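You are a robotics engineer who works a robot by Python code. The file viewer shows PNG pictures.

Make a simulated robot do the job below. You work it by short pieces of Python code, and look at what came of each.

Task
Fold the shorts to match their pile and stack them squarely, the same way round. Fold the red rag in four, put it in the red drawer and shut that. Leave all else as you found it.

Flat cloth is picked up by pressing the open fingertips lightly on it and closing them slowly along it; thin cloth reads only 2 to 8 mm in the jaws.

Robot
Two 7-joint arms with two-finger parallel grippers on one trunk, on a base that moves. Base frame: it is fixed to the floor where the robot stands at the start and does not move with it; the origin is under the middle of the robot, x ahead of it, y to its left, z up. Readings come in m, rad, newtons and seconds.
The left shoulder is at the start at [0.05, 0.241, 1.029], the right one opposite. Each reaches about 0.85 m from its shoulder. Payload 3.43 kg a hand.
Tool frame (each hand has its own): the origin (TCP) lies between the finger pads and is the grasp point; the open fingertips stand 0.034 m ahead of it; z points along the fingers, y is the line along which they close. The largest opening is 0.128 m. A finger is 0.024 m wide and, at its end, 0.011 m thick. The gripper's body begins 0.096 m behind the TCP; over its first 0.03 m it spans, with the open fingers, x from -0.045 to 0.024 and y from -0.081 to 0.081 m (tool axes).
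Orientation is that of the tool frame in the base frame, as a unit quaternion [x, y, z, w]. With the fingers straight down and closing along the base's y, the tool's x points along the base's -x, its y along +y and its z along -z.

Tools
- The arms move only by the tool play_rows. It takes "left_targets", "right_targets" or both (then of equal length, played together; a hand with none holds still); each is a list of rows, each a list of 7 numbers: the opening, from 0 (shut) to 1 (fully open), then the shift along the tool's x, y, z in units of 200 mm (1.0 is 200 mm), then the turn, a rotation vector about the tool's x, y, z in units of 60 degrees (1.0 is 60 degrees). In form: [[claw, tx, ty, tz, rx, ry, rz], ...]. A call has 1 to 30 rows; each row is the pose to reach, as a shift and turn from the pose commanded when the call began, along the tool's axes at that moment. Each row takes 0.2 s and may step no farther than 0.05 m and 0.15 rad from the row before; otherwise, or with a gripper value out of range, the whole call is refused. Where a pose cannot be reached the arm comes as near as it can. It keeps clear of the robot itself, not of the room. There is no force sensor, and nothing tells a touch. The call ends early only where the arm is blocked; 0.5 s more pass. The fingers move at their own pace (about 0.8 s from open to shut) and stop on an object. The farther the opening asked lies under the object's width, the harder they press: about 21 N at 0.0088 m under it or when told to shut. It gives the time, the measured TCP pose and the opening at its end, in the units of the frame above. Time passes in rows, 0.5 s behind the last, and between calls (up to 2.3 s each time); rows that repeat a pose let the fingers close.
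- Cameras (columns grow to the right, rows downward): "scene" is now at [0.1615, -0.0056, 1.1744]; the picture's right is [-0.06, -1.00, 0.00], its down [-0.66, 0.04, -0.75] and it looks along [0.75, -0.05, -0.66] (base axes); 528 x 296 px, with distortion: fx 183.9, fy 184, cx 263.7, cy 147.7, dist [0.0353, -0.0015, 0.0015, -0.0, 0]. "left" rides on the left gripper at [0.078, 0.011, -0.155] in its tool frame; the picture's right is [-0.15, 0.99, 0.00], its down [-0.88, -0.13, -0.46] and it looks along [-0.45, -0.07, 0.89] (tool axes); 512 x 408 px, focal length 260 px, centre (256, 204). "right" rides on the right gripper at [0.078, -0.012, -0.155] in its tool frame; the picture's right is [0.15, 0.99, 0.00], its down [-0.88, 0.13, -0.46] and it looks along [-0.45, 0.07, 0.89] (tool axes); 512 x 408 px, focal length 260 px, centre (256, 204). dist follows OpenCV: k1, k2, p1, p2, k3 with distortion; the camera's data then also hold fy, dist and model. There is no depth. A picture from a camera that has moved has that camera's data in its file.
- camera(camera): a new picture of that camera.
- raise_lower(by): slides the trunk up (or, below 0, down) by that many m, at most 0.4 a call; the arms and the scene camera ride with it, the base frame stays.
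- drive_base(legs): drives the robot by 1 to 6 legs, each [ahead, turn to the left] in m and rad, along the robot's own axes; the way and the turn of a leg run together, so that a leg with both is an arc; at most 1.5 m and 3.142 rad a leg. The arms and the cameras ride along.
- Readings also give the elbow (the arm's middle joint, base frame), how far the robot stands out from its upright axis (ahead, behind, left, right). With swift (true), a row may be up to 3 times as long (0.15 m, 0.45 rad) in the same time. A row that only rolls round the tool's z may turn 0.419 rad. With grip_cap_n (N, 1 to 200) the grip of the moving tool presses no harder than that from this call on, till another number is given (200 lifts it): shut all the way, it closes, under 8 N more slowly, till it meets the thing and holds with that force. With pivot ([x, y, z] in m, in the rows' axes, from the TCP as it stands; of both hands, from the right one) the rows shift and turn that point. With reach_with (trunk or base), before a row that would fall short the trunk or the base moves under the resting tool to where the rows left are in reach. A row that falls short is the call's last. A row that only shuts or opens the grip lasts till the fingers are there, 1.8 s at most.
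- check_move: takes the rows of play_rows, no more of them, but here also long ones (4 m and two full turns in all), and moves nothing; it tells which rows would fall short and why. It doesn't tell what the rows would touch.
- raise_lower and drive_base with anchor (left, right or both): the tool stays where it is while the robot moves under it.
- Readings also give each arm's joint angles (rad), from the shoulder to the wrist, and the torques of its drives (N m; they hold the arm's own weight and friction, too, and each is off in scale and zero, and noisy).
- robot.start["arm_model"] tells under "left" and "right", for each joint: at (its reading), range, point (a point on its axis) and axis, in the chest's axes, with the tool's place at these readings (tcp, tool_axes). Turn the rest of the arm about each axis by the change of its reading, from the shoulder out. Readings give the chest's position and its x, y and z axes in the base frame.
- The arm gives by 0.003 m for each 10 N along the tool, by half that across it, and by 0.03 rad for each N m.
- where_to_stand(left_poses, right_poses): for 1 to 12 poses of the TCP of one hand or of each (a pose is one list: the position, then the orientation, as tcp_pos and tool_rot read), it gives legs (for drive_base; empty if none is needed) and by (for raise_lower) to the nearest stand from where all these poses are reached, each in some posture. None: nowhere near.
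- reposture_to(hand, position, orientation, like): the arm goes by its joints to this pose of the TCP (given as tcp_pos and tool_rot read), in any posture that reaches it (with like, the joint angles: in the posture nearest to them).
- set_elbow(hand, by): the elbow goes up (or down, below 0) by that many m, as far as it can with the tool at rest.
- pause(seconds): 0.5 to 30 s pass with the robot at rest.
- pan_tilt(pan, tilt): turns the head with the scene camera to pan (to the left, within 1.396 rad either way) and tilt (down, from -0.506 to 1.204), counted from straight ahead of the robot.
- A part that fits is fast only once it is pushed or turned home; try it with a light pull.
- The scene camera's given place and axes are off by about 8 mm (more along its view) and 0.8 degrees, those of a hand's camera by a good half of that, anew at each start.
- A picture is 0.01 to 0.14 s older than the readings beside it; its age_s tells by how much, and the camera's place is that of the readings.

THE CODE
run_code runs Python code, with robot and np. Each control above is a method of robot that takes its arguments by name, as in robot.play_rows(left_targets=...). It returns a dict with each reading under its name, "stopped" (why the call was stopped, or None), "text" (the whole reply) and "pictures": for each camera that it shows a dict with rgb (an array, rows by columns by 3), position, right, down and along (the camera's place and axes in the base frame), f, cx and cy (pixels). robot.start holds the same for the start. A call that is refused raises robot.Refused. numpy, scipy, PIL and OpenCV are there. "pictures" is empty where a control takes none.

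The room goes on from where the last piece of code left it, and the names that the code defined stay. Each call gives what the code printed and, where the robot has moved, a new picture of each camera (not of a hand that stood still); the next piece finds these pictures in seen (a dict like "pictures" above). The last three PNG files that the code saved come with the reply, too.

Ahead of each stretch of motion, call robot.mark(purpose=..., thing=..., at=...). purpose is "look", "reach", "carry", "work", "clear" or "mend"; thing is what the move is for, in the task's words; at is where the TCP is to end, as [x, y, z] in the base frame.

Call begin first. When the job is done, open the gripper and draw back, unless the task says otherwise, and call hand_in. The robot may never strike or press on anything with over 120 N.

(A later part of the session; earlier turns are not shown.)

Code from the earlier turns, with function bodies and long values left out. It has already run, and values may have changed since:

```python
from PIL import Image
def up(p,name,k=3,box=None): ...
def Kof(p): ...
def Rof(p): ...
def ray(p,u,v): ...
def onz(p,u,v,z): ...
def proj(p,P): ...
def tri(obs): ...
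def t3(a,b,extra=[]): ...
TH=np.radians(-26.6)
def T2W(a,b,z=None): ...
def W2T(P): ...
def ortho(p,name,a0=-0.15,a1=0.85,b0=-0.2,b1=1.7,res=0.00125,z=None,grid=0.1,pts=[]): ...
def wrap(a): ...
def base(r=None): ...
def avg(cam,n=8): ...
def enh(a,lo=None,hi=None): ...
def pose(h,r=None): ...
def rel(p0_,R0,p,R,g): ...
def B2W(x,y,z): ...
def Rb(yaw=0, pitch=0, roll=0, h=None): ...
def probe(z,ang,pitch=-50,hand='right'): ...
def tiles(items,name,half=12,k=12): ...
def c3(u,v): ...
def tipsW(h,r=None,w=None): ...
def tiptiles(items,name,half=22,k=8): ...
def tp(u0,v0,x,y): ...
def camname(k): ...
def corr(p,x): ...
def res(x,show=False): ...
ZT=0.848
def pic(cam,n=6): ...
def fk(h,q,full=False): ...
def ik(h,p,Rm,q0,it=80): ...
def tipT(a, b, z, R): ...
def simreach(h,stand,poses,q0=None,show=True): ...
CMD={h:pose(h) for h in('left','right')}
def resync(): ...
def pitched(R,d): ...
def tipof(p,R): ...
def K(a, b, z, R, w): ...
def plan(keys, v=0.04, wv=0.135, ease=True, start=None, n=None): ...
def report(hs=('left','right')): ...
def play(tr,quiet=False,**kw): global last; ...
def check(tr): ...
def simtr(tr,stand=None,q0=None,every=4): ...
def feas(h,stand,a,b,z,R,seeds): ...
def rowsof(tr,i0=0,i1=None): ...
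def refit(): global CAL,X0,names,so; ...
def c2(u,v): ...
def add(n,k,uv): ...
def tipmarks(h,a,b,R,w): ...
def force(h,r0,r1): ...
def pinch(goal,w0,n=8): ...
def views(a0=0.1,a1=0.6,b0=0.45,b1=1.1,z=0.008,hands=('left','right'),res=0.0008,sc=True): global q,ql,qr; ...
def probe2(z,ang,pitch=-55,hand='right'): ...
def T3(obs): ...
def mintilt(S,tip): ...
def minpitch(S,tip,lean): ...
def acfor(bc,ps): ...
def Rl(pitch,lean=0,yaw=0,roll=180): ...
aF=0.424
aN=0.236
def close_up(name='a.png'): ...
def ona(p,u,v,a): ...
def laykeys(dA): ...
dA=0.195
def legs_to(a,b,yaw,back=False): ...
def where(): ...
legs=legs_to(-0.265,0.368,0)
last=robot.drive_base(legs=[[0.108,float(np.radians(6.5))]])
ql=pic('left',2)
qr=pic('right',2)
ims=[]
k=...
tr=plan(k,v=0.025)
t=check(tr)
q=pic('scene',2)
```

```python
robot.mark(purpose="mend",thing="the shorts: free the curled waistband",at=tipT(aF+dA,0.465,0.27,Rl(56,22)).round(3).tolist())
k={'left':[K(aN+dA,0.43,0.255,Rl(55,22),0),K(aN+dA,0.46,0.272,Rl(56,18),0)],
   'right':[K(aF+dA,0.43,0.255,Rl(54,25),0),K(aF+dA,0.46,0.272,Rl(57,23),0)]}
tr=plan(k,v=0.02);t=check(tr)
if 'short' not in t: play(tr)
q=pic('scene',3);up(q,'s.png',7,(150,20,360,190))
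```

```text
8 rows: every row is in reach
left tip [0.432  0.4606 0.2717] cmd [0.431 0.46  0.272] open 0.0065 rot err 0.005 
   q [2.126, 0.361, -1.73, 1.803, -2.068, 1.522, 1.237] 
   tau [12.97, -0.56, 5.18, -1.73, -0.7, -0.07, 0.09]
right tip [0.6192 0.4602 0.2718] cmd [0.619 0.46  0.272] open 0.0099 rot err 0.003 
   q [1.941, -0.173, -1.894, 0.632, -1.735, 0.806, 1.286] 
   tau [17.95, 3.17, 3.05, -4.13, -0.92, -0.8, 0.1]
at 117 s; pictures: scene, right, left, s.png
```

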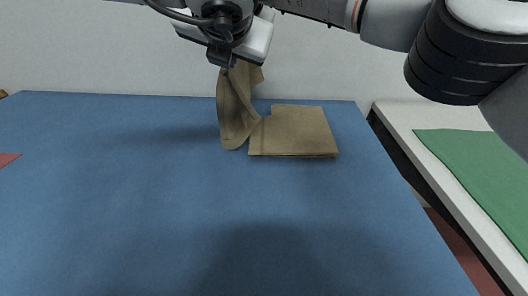

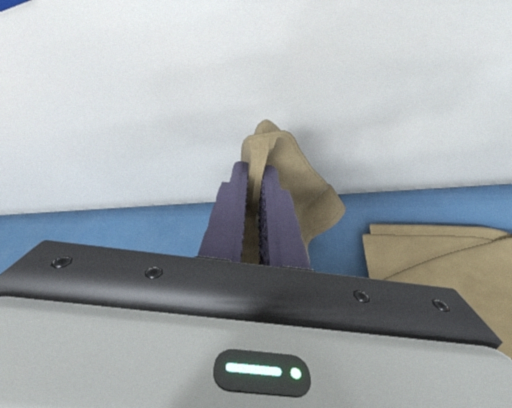

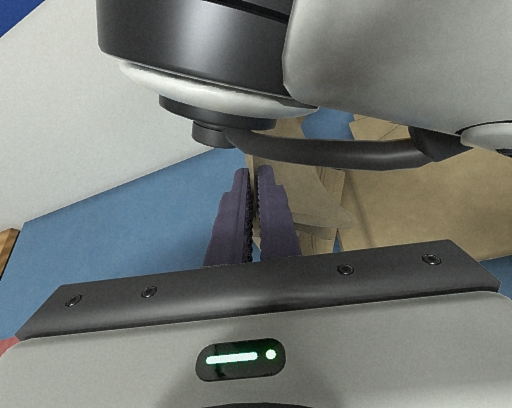

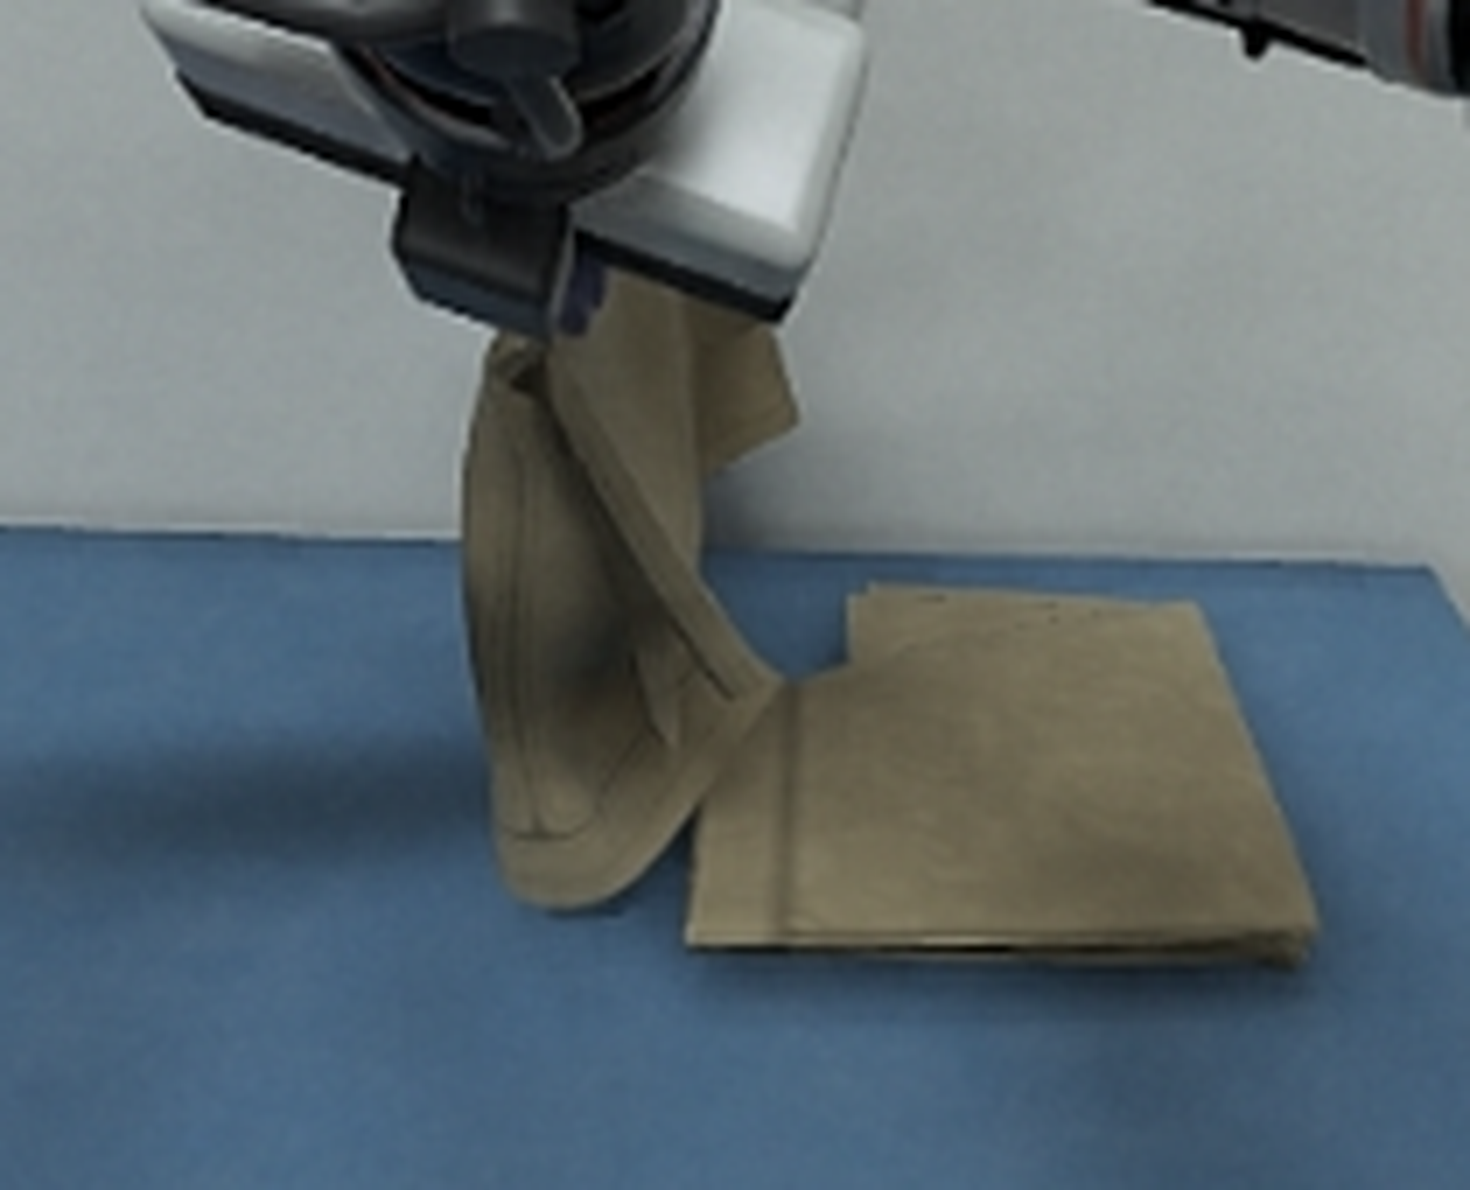

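```python
def c7(x,y,u0=150,v0=20): return (u0+x/7-.43,v0+y/7-.43)
print('waist near',ona(q,*c7(560,908),0.395),'far',[ona(q,*c7(770,695),a) for a in(0.56,0.59)])
print('outer leg near',ona(q,*c7(760,690),0.42),'inner leg near',ona(q,*c7(675,742),0.42),'outer leg far',ona(q,*c7(798,425),0.69))
ql=pic('left',3);qr=pic('right',3)
up(ql,'l.png',5,(200,100,420,270));up(qr,'r.png',5,(200,100,420,290))
print(tri([(q,*c7(798,425)),(qr,345,209)]), W2T(tri([(q,*c7(798,425)),(qr,345,209)])[0]))
```

```text
waist near [0.395 0.481 0.031] far [array([0.56 , 0.398, 0.029]), array([0.59 , 0.4  , 0.008])]
outer leg near [0.42  0.395 0.127] inner leg near [0.42  0.43  0.101] outer leg far [0.69  0.387 0.117]
(array([ 1.35047467, -0.14311774,  0.97690405]), [array([-0.,  0.]), array([ 0.2, -0. ])]) [0.66122303 0.38690292 0.97690405]
at 118 s; pictures: l.png, r.png
```

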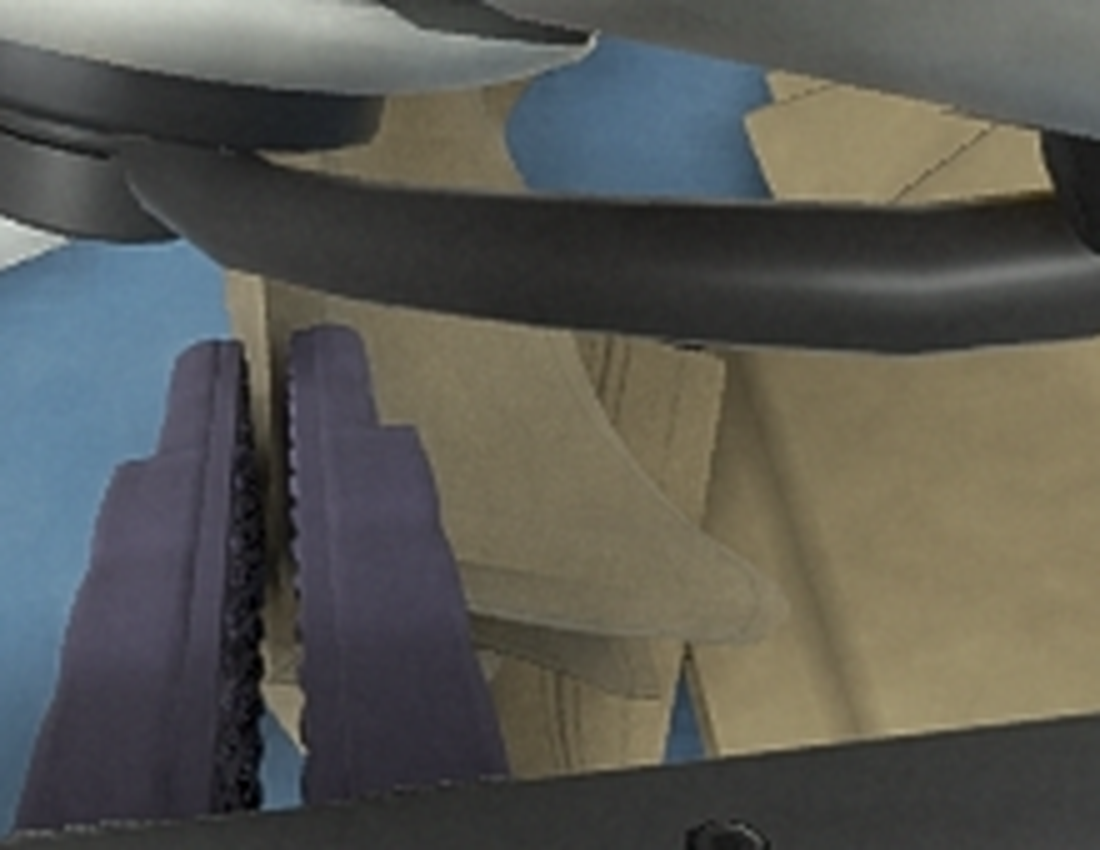

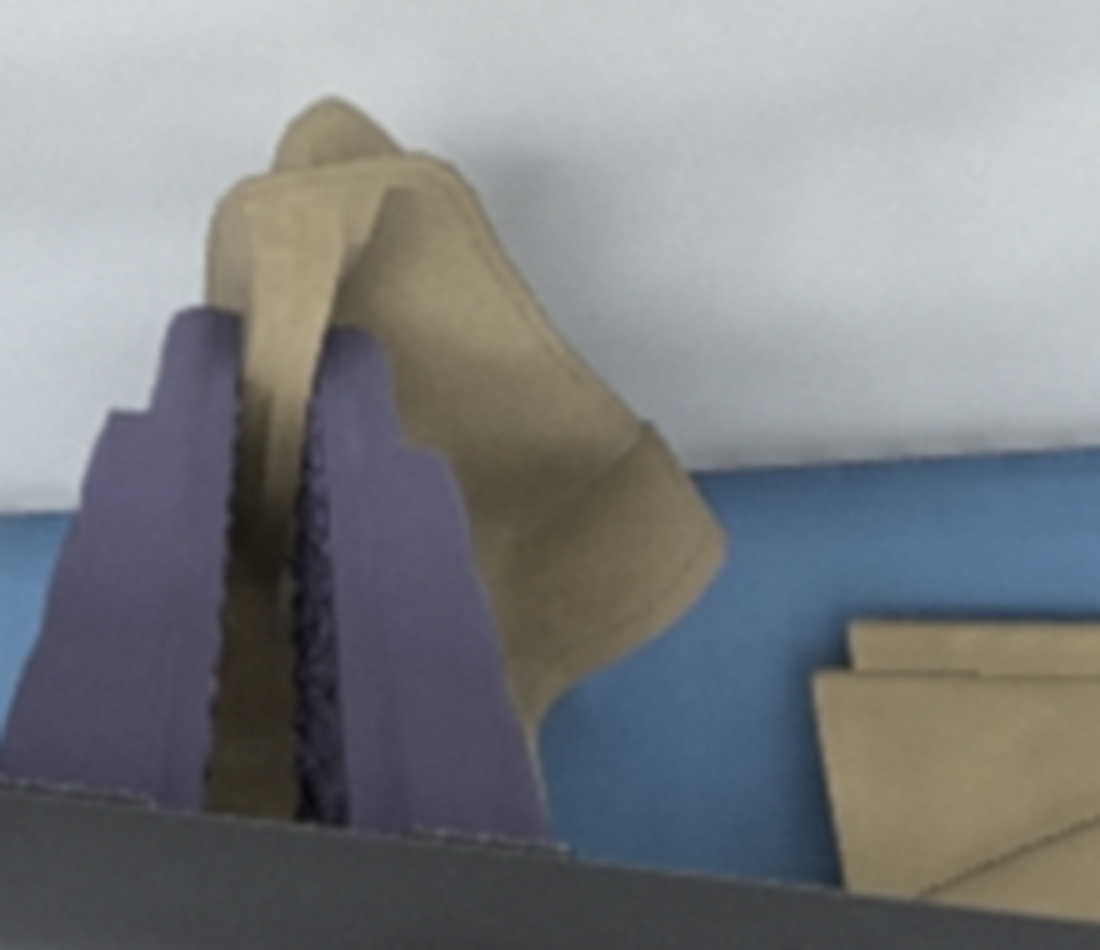

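```python
k={'left':[K(aN+dA,0.47,0.30,Rl(58,18),0)],'right':[K(aF+dA,0.47,0.30,Rl(61,23),0)]}
tr=plan(k,n=4);t=check(tr)
if 'short' not in t: play(tr)
q=pic('scene',4);q=pic('scene',2);up(q,'s.png',7,(150,20,360,190))
```

```text
4 rows: every row is in reach
left tip [0.4325 0.4701 0.2996] cmd [0.431 0.47  0.3  ] open 0.0065 rot err 0.004 
   q [2.161, 0.4, -1.703, 1.805, -2.059, 1.517, 1.192] 
   tau [13.03, 0.2, 5.55, -1.94, -0.89, -0.01, 0.11]
right tip [0.6193 0.4701 0.3001] cmd [0.619 0.47  0.3  ] open 0.0099 rot err 0.006 
   q [1.969, -0.22, -1.906, 0.585, -1.77, 0.81, 1.325] 
   tau [17.62, 3.36, 3.07, -4.31, -0.92, -0.7, 0.1]
at 122 s; pictures: scene, right, left, s.png
```

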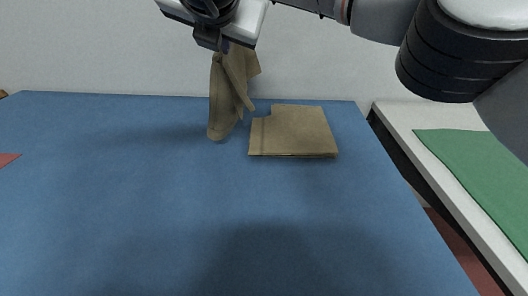

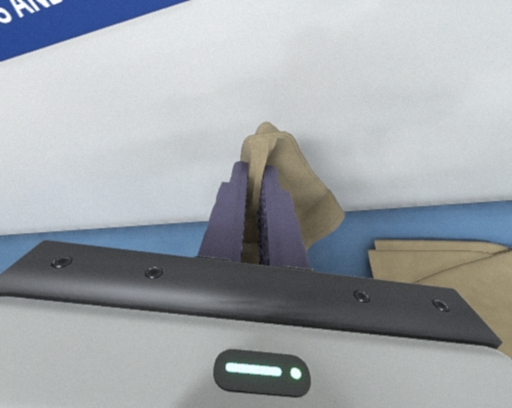

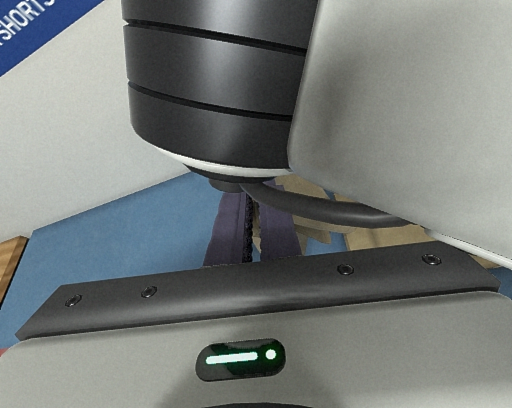

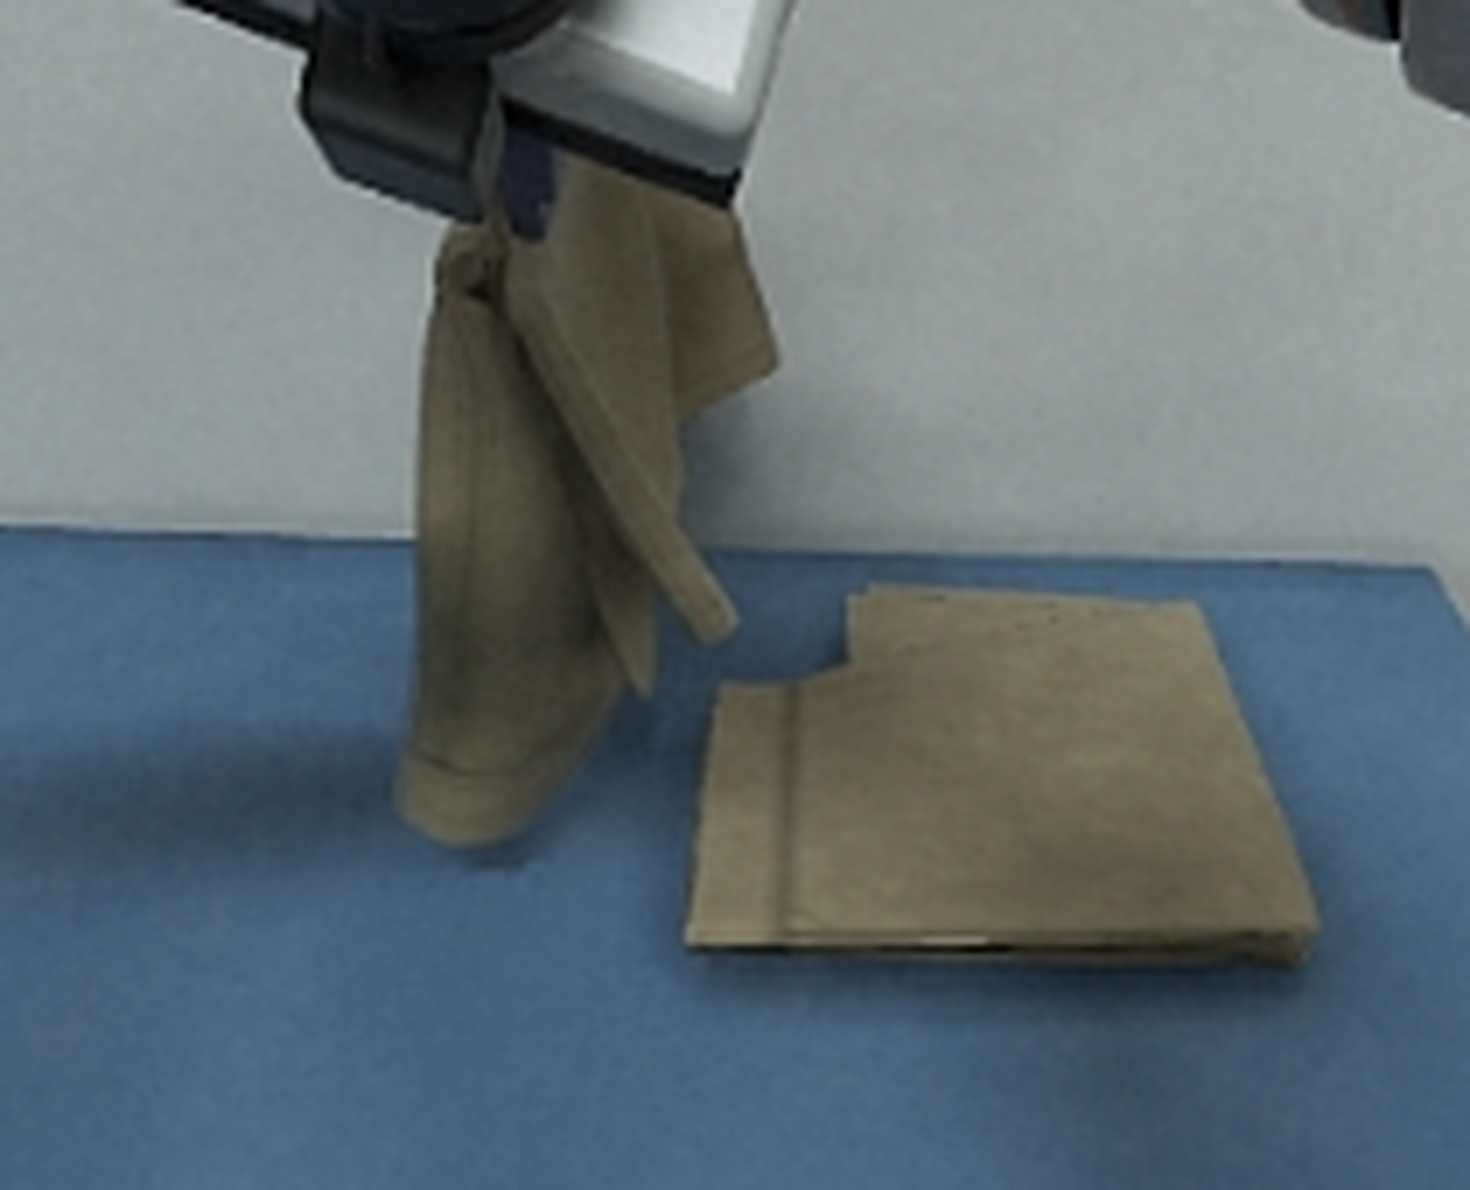

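```python
print('waist near',ona(q,*c7(465,845),0.395),'waist far?',ona(q,*c7(610,700),0.57))
print('outer leg near',ona(q,*c7(720,638),0.42),'inner leg near',ona(q,*c7(645,695),0.42),'outer leg far',ona(q,*c7(778,368),0.665))
def gap(trj,stand=None):
    # distance from the left camera to the right wrist centre
    return min(np.linalg.norm(pl_[0]+pl_[1].apply([0.078,0.011,-0.155])-(pr_[0]+pr_[1].apply([0,0,-0.236]))) for pl_,pr_ in zip(trj['left'],trj['right']))
print('gap now',gap({h:[CMD[h]] for h in CMD}))
stand=(*W2T(np.array(last['chest position'])[:2]),np.degrees(base()[2]-TH),1.1186)
for b_,z_ in((0.52,0.27),(0.50,0.27),(0.53,0.2),(0.52,0.15),(0.50,0.15),(0.47,0.15),(0.42,0.15),(0.36,0.14),(0.28,0.10)):
    o=[]
    for lean in(15,30,45):
        ok=[p_ for p_ in range(30,80,3) if feas('right',stand,aF+dA,b_,z_,Rl(p_,lean),[last['right_joint angles']])[0]<1e-3]
        o.append((lean,min(ok) if ok else None))
    print(b_,z_,o)
```

```text
waist near [0.395 0.516 0.065] waist far? [0.57  0.485 0.017]
outer leg near [0.42 0.41 0.15] inner leg near [0.42  0.44  0.124] outer leg far [0.665 0.397 0.157]
gap now 0.07938368993134318
0.52 0.27 [(15, None), (30, 63), (45, 48)]
0.5 0.27 [(15, 69), (30, 54), (45, 45)]
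0.53 0.2 [(15, None), (30, 60), (45, 45)]
0.52 0.15 [(15, None), (30, 51), (45, 42)]
0.5 0.15 [(15, 60), (30, 45), (45, 39)]
0.47 0.15 [(15, 51), (30, 42), (45, 36)]
0.42 0.15 [(15, 42), (30, 36), (45, 30)]
0.36 0.14 [(15, 36), (30, 30), (45, 30)]
0.28 0.1 [(15, 30), (30, 30), (45, 30)]
at 122 s; pictures: none, as the robot has not moved
```

```python
robot.mark(purpose="carry",thing="the folded shorts, onto their pile",at=tipT(aF+dA,0.505,0.168,Rl(41,46)).round(3).tolist())
k={'left':[K(aN+dA,0.53,0.29,Rl(58,36),0),K(aN+dA,0.533,0.25,Rl(56,40),0),K(aN+dA,0.51,0.168,Rl(52,42),0)],
   'right':[K(aF+dA,0.53,0.29,Rl(53,48),0),K(aF+dA,0.533,0.25,Rl(49,48),0),K(aF+dA,0.51,0.168,Rl(42,46),0)]}
tr=plan(k,v=0.02,wv=0.09);print([round(gap({h:[o[i]] for h,o in tr.items()}),3) for i in range(len(tr['left']))]);t=check(tr)
if 'short' not in t: play(tr)
q=pic('scene',3);up(q,'s.png',7,(150,20,360,190))
```

```text
[np.float64(0.08), np.float64(0.08), np.float64(0.082), np.float64(0.085), np.float64(0.089), np.float64(0.093), np.float64(0.095), np.float64(0.097), np.float64(0.099), np.float64(0.102), np.float64(0.104), np.float64(0.107), np.float64(0.109), np.float64(0.111)]
14 rows: every row is in reach
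left tip [0.4319 0.51   0.1678] cmd [0.431 0.51  0.168] open 0.0063 rot err 0.003 
   q [2.014, 0.262, -1.981, 1.845, -2.232, 1.646, 1.182] 
   tau [13.04, 1.41, 4.62, -1.26, -0.62, 0.54, 0.02]
right tip [0.6194 0.5097 0.1678] cmd [0.619 0.51  0.168] open 0.0101 rot err 0.004 
   q [1.649, -0.136, -1.618, 0.506, -1.492, 0.579, 1.014] 
   tau [19.24, 0.46, 3.58, -1.65, -0.14, -0.9, 0.11]
at 125 s; pictures: scene, right, left, s.png
```

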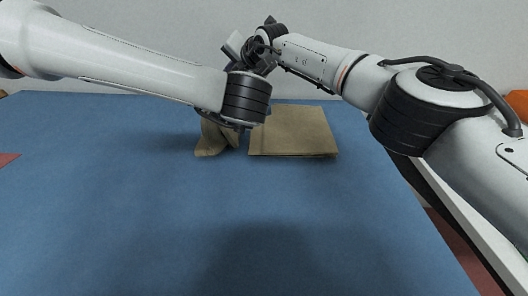

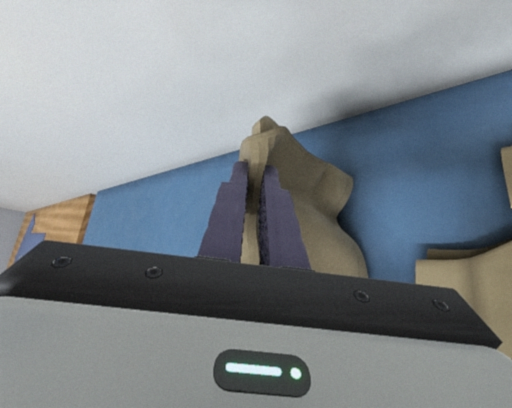

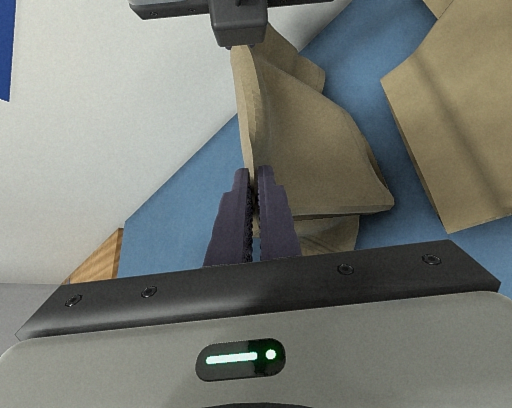

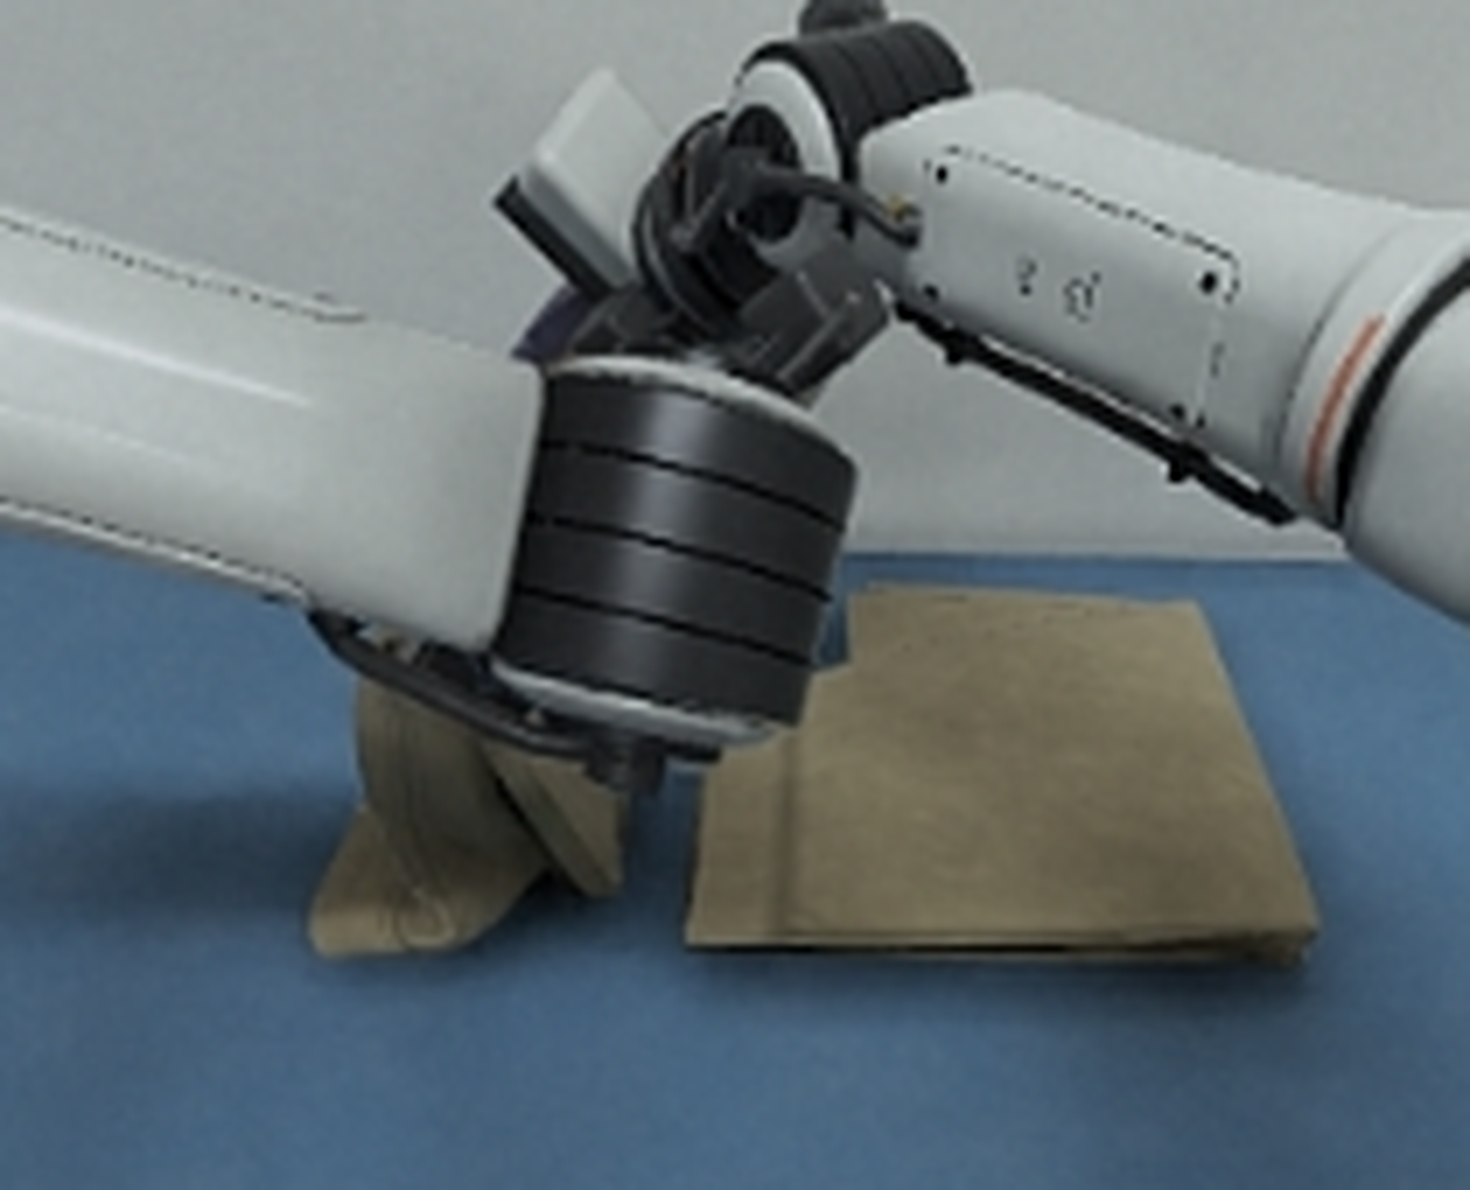

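```python
k={'left':[K(aN+dA,0.48,0.158,Rl(51,42),0),K(aN+dA,0.40,0.158,Rl(50,38),0),K(aN+dA,0.33,0.155,Rl(48,28),0)],
   'right':[K(aF+dA,0.48,0.158,Rl(40,45),0),K(aF+dA,0.40,0.158,Rl(36,40),0),K(aF+dA,0.33,0.155,Rl(34,30),0)]}
tr=plan(k,v=0.02,wv=0.09);print(gap(tr));t=check(tr)
if 'short' not in t: play(tr)
q=pic('scene',3);up(q,'s.png',7,(150,20,360,190));ql=pic('left',3);up(ql,'l.png',3,(100,0,512,280))
```

```text
0.11157867445041894
11 rows: every row is in reach
left tip [0.4317 0.3302 0.1543] cmd [0.431 0.33  0.155] open 0.0063 rot err 0.002 
   q [1.883, -0.187, -1.78, 1.323, -2.108, 1.655, 1.227] 
   tau [13.49, 2.21, 4.9, -1.58, -0.62, 0.16, 0.06]
right tip [0.6194 0.3302 0.1548] cmd [0.619 0.33  0.155] open 0.0099 rot err 0.004 
   q [1.707, 0.195, -1.574, 0.665, -1.4, 0.925, 0.649] 
   tau [19.89, 0.53, 4.61, -1.56, -0.15, -0.97, 0.13]
at 128 s; pictures: scene, right, left, s.png, l.png
```

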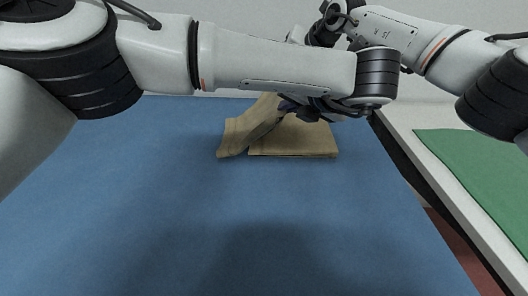

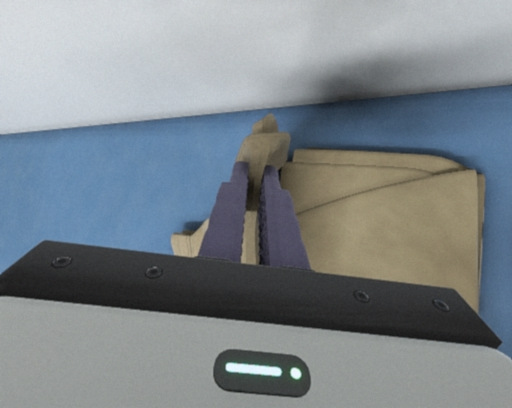

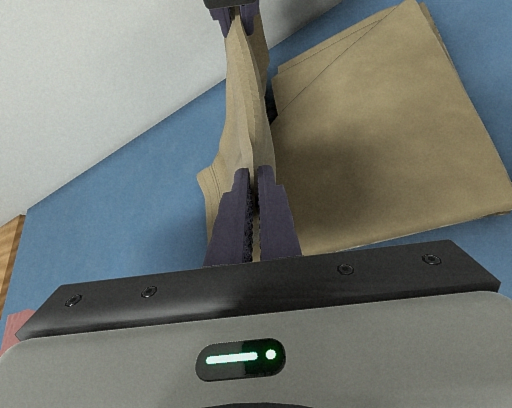

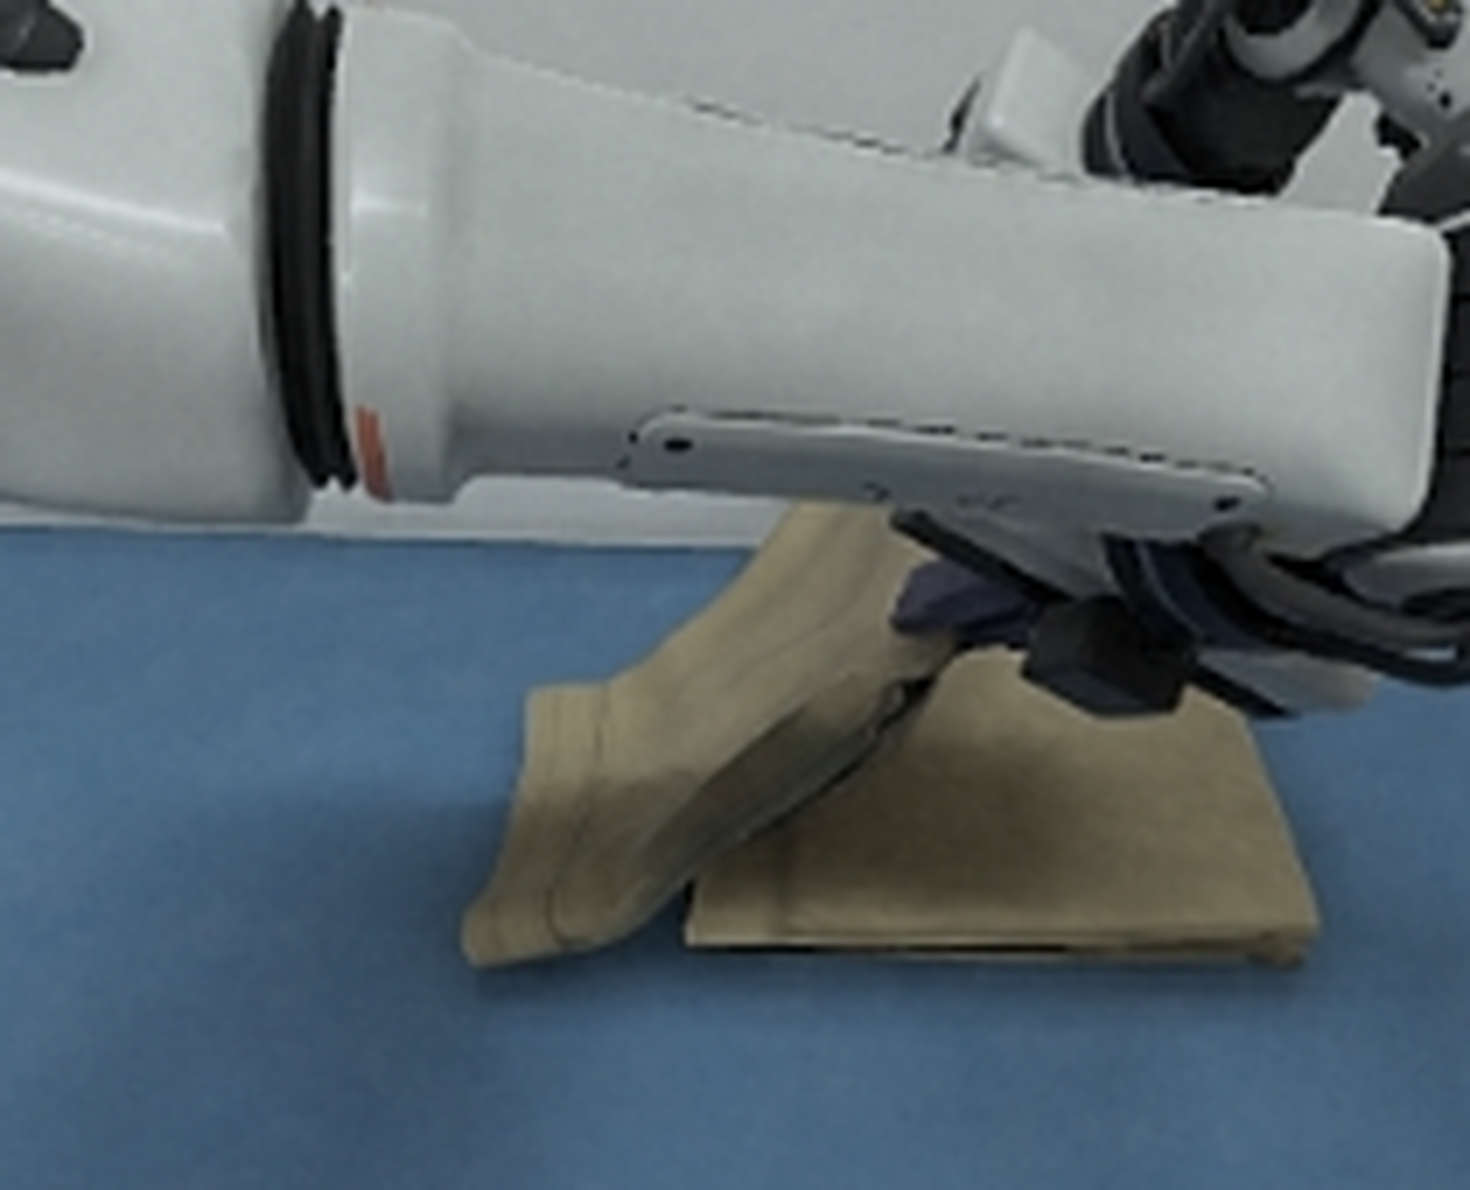

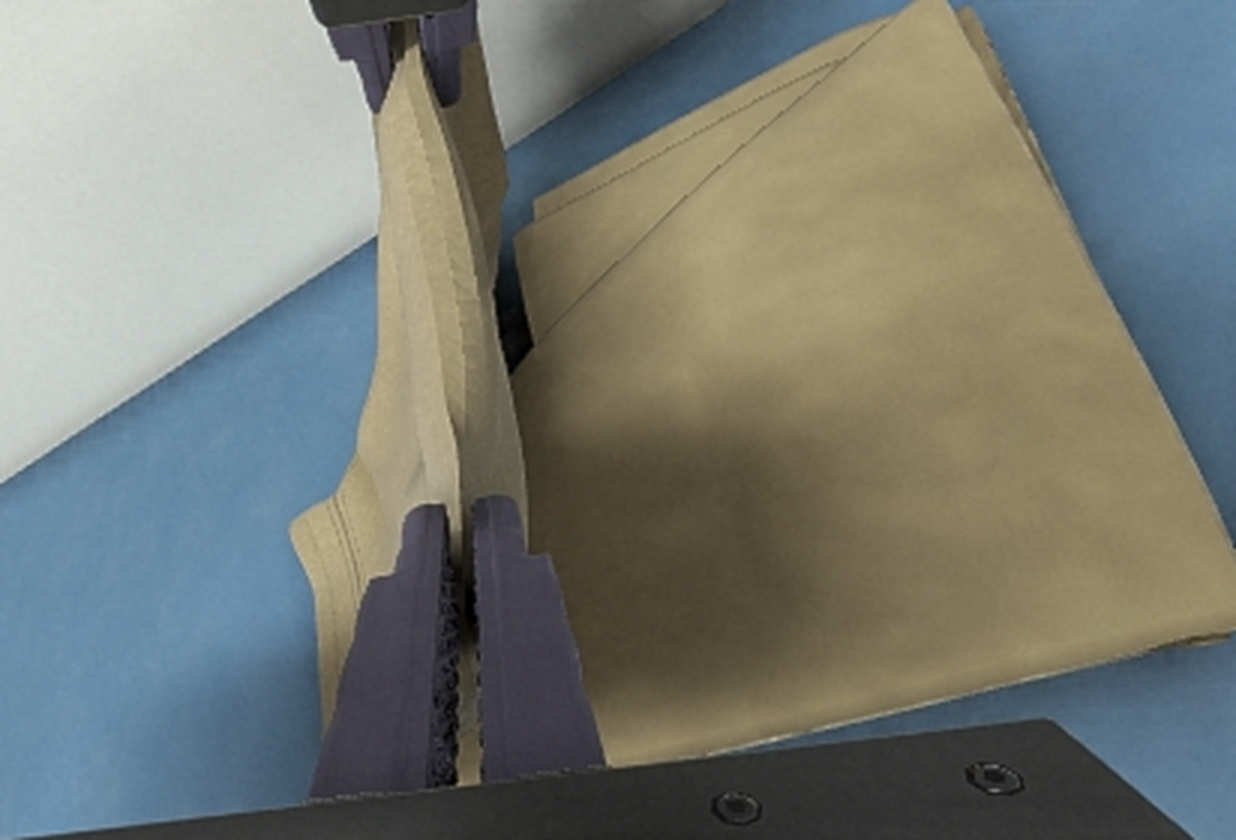

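```python
robot.mark(purpose="carry",thing="the folded shorts, onto their pile",at=tipT(aF+dA,0.21,0.06,Rl(36,14)).round(3).tolist())
k={'left':[K(aN+dA+0.002,0.275,0.13,Rl(47,16),0),K(aN+dA+0.004,0.215,0.062,Rl(46,0),0)],
   'right':[K(aF+dA+0.002,0.275,0.13,Rl(34,24),0),K(aF+dA+0.004,0.215,0.062,Rl(36,14),0)]}
tr=plan(k,v=0.018,wv=0.09);print(gap(tr));t=check(tr)
if 'short' not in t: play(tr)
views(a0=0.33,a1=0.75,b0=0.08,b1=0.55,z=0.04,res=0.0007,sc=False);up(q,'s.png',7,(200,50,410,190))
```

```text
0.12120233889312362
11 rows: every row is in reach
left tip [0.4363 0.2158 0.0628] cmd [0.435 0.215 0.062] open 0.0063 rot err 0.007 
   q [1.648, -0.295, -1.738, 1.147, -2.239, 1.346, 1.545] 
   tau [12.02, -1.12, 4.68, -0.1, -0.23, -0.77, 0.06]
right tip [0.623  0.2155 0.0622] cmd [0.623 0.215 0.062] open 0.0097 rot err 0.004 
   q [1.637, 0.368, -1.721, 0.833, -1.58, 0.862, 0.634] 
   tau [18.94, 0.5, 4.48, -2.42, -0.55, -0.35, 0.07]
at 131 s; pictures: scene, right, left, h.png, o.png, s.png
```

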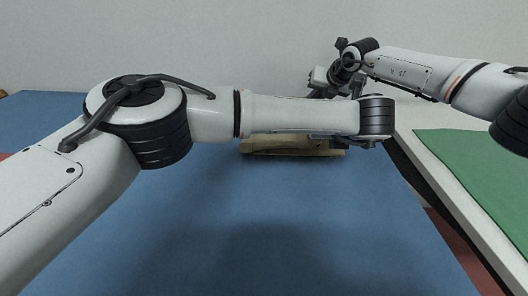

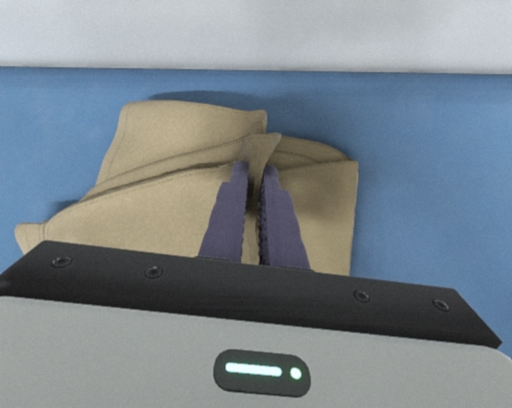

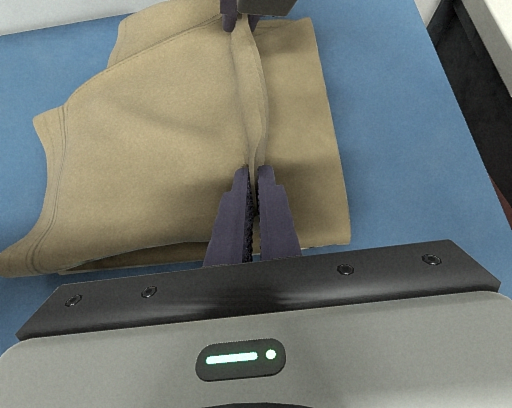

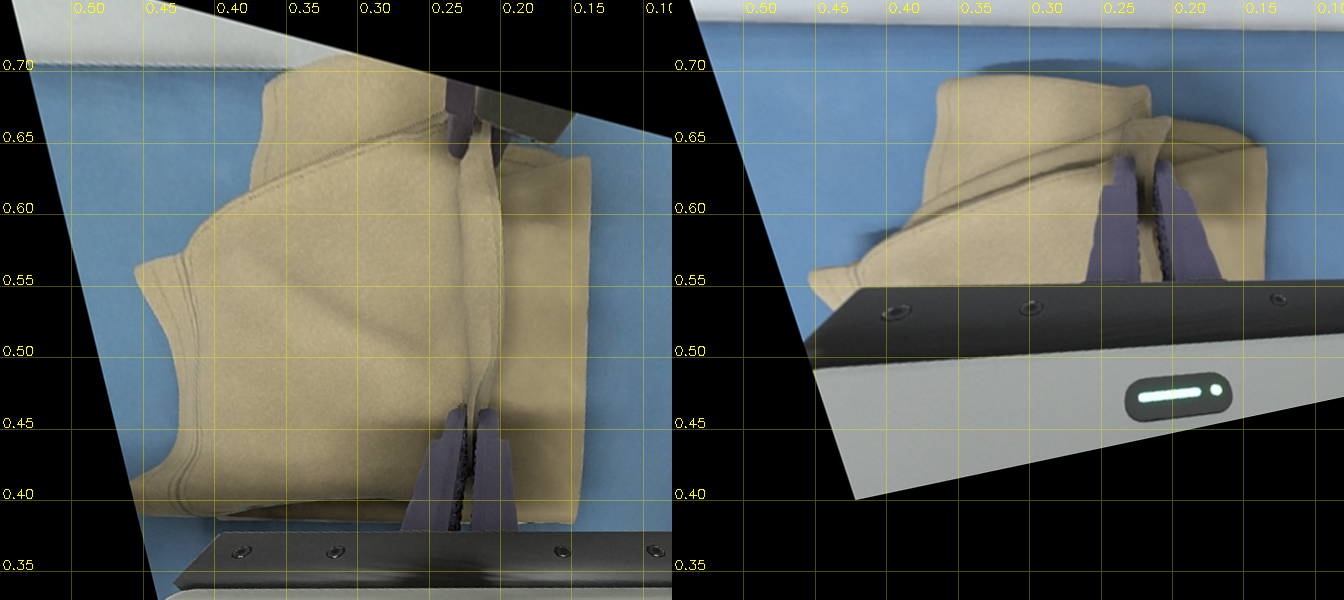

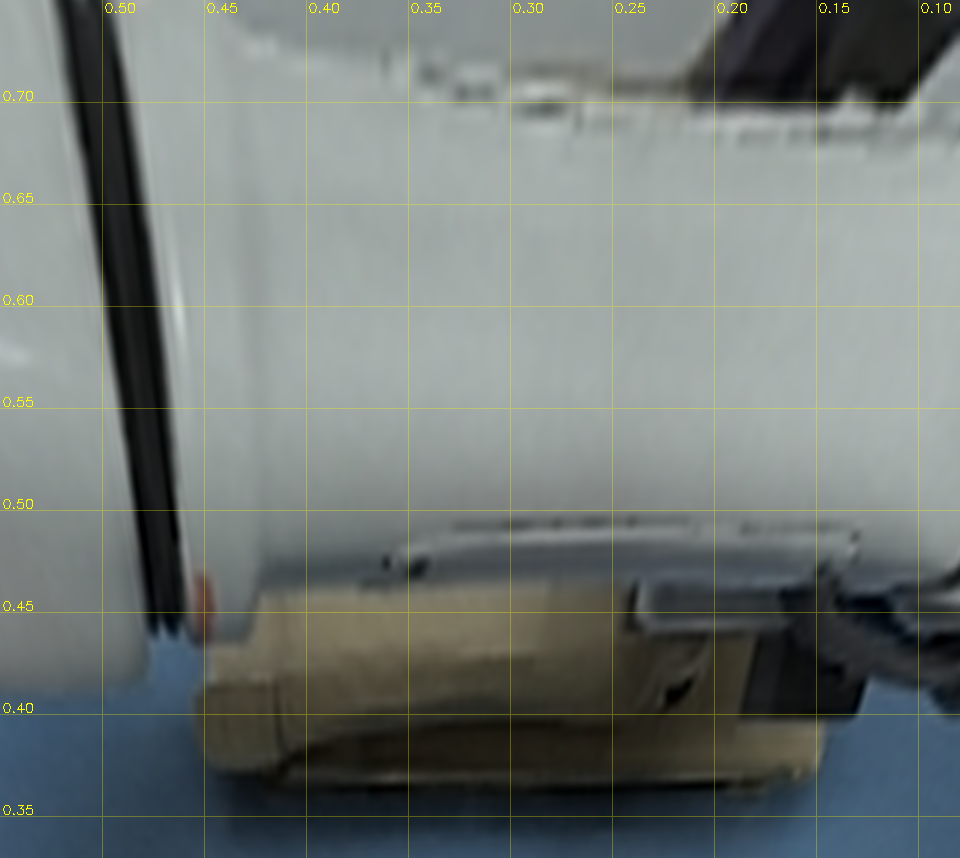

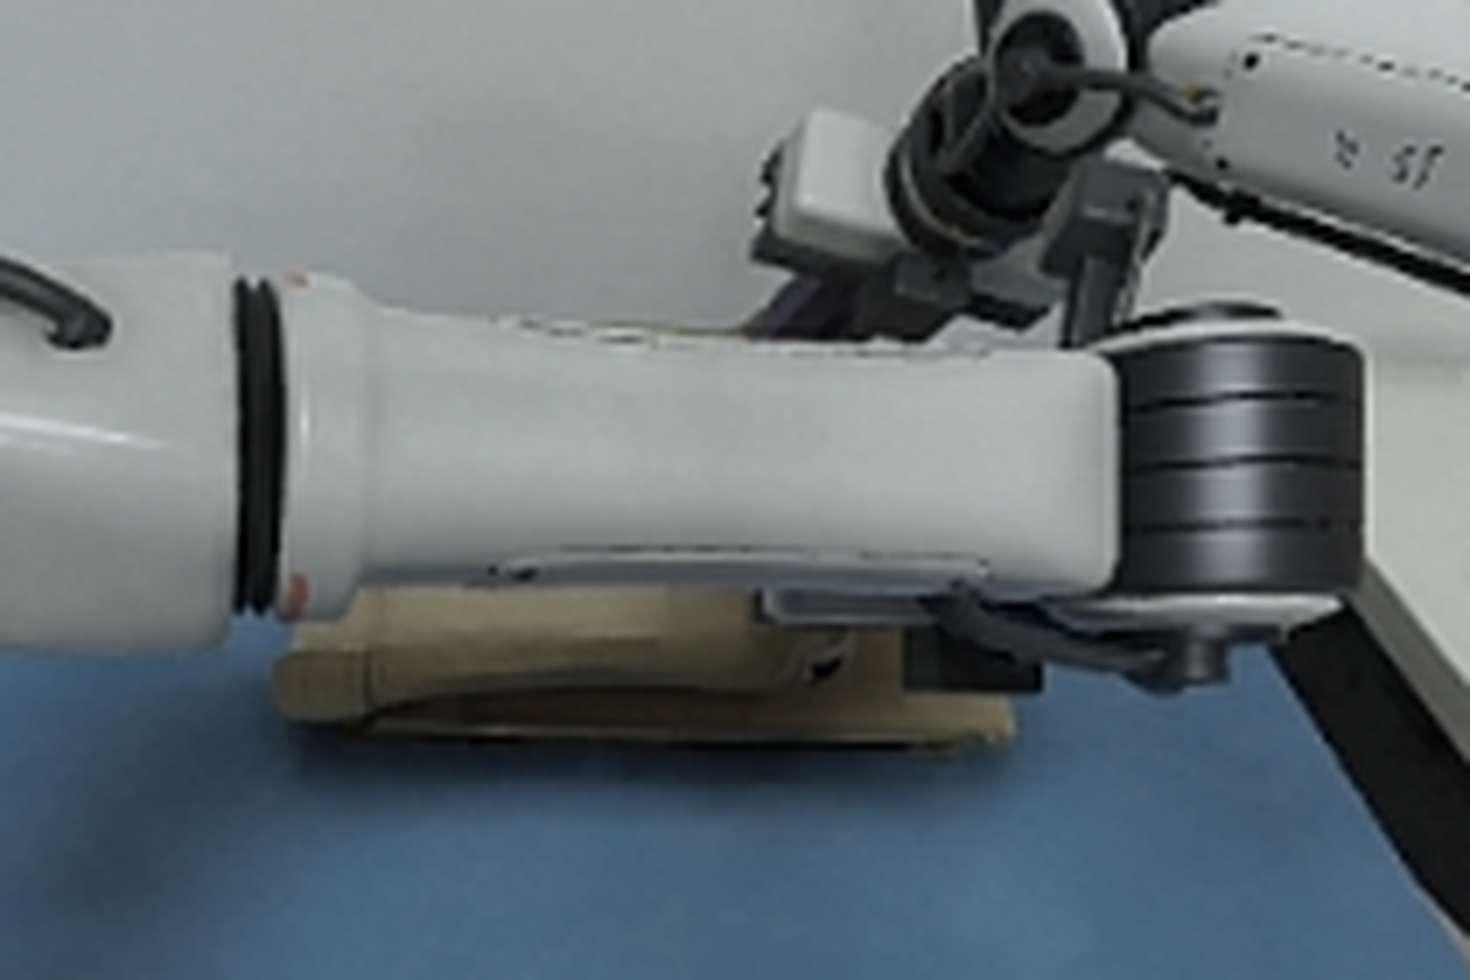

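```python
k={'left':[K(aN+dA-0.005,0.184,0.052,Rl(46,-6),0)],'right':[K(aF+dA-0.005,0.184,0.052,Rl(35,14),0)]}
tr=plan(k,n=5);print(gap(tr));t=check(tr)
if 'short' not in t: play(tr)
views(a0=0.33,a1=0.75,b0=0.08,b1=0.55,z=0.04,res=0.0007,sc=False);up(q,'s.png',7,(200,50,410,190))
```

```text
0.12240293263796322
5 rows: left hand would fall short: row 4, 5 (row 4: the arm would meet the robot's body; short by 0.005 m and 0.017 rad; no clear posture reaches the last pose from here; it does with the tool turned by [-0.209, -0.122, -0.105] rad about the base axes; with reach_with the robot looks for a place from which the rows are in reach)
at 131 s; pictures: scene, h.png, o.png, s.png
```

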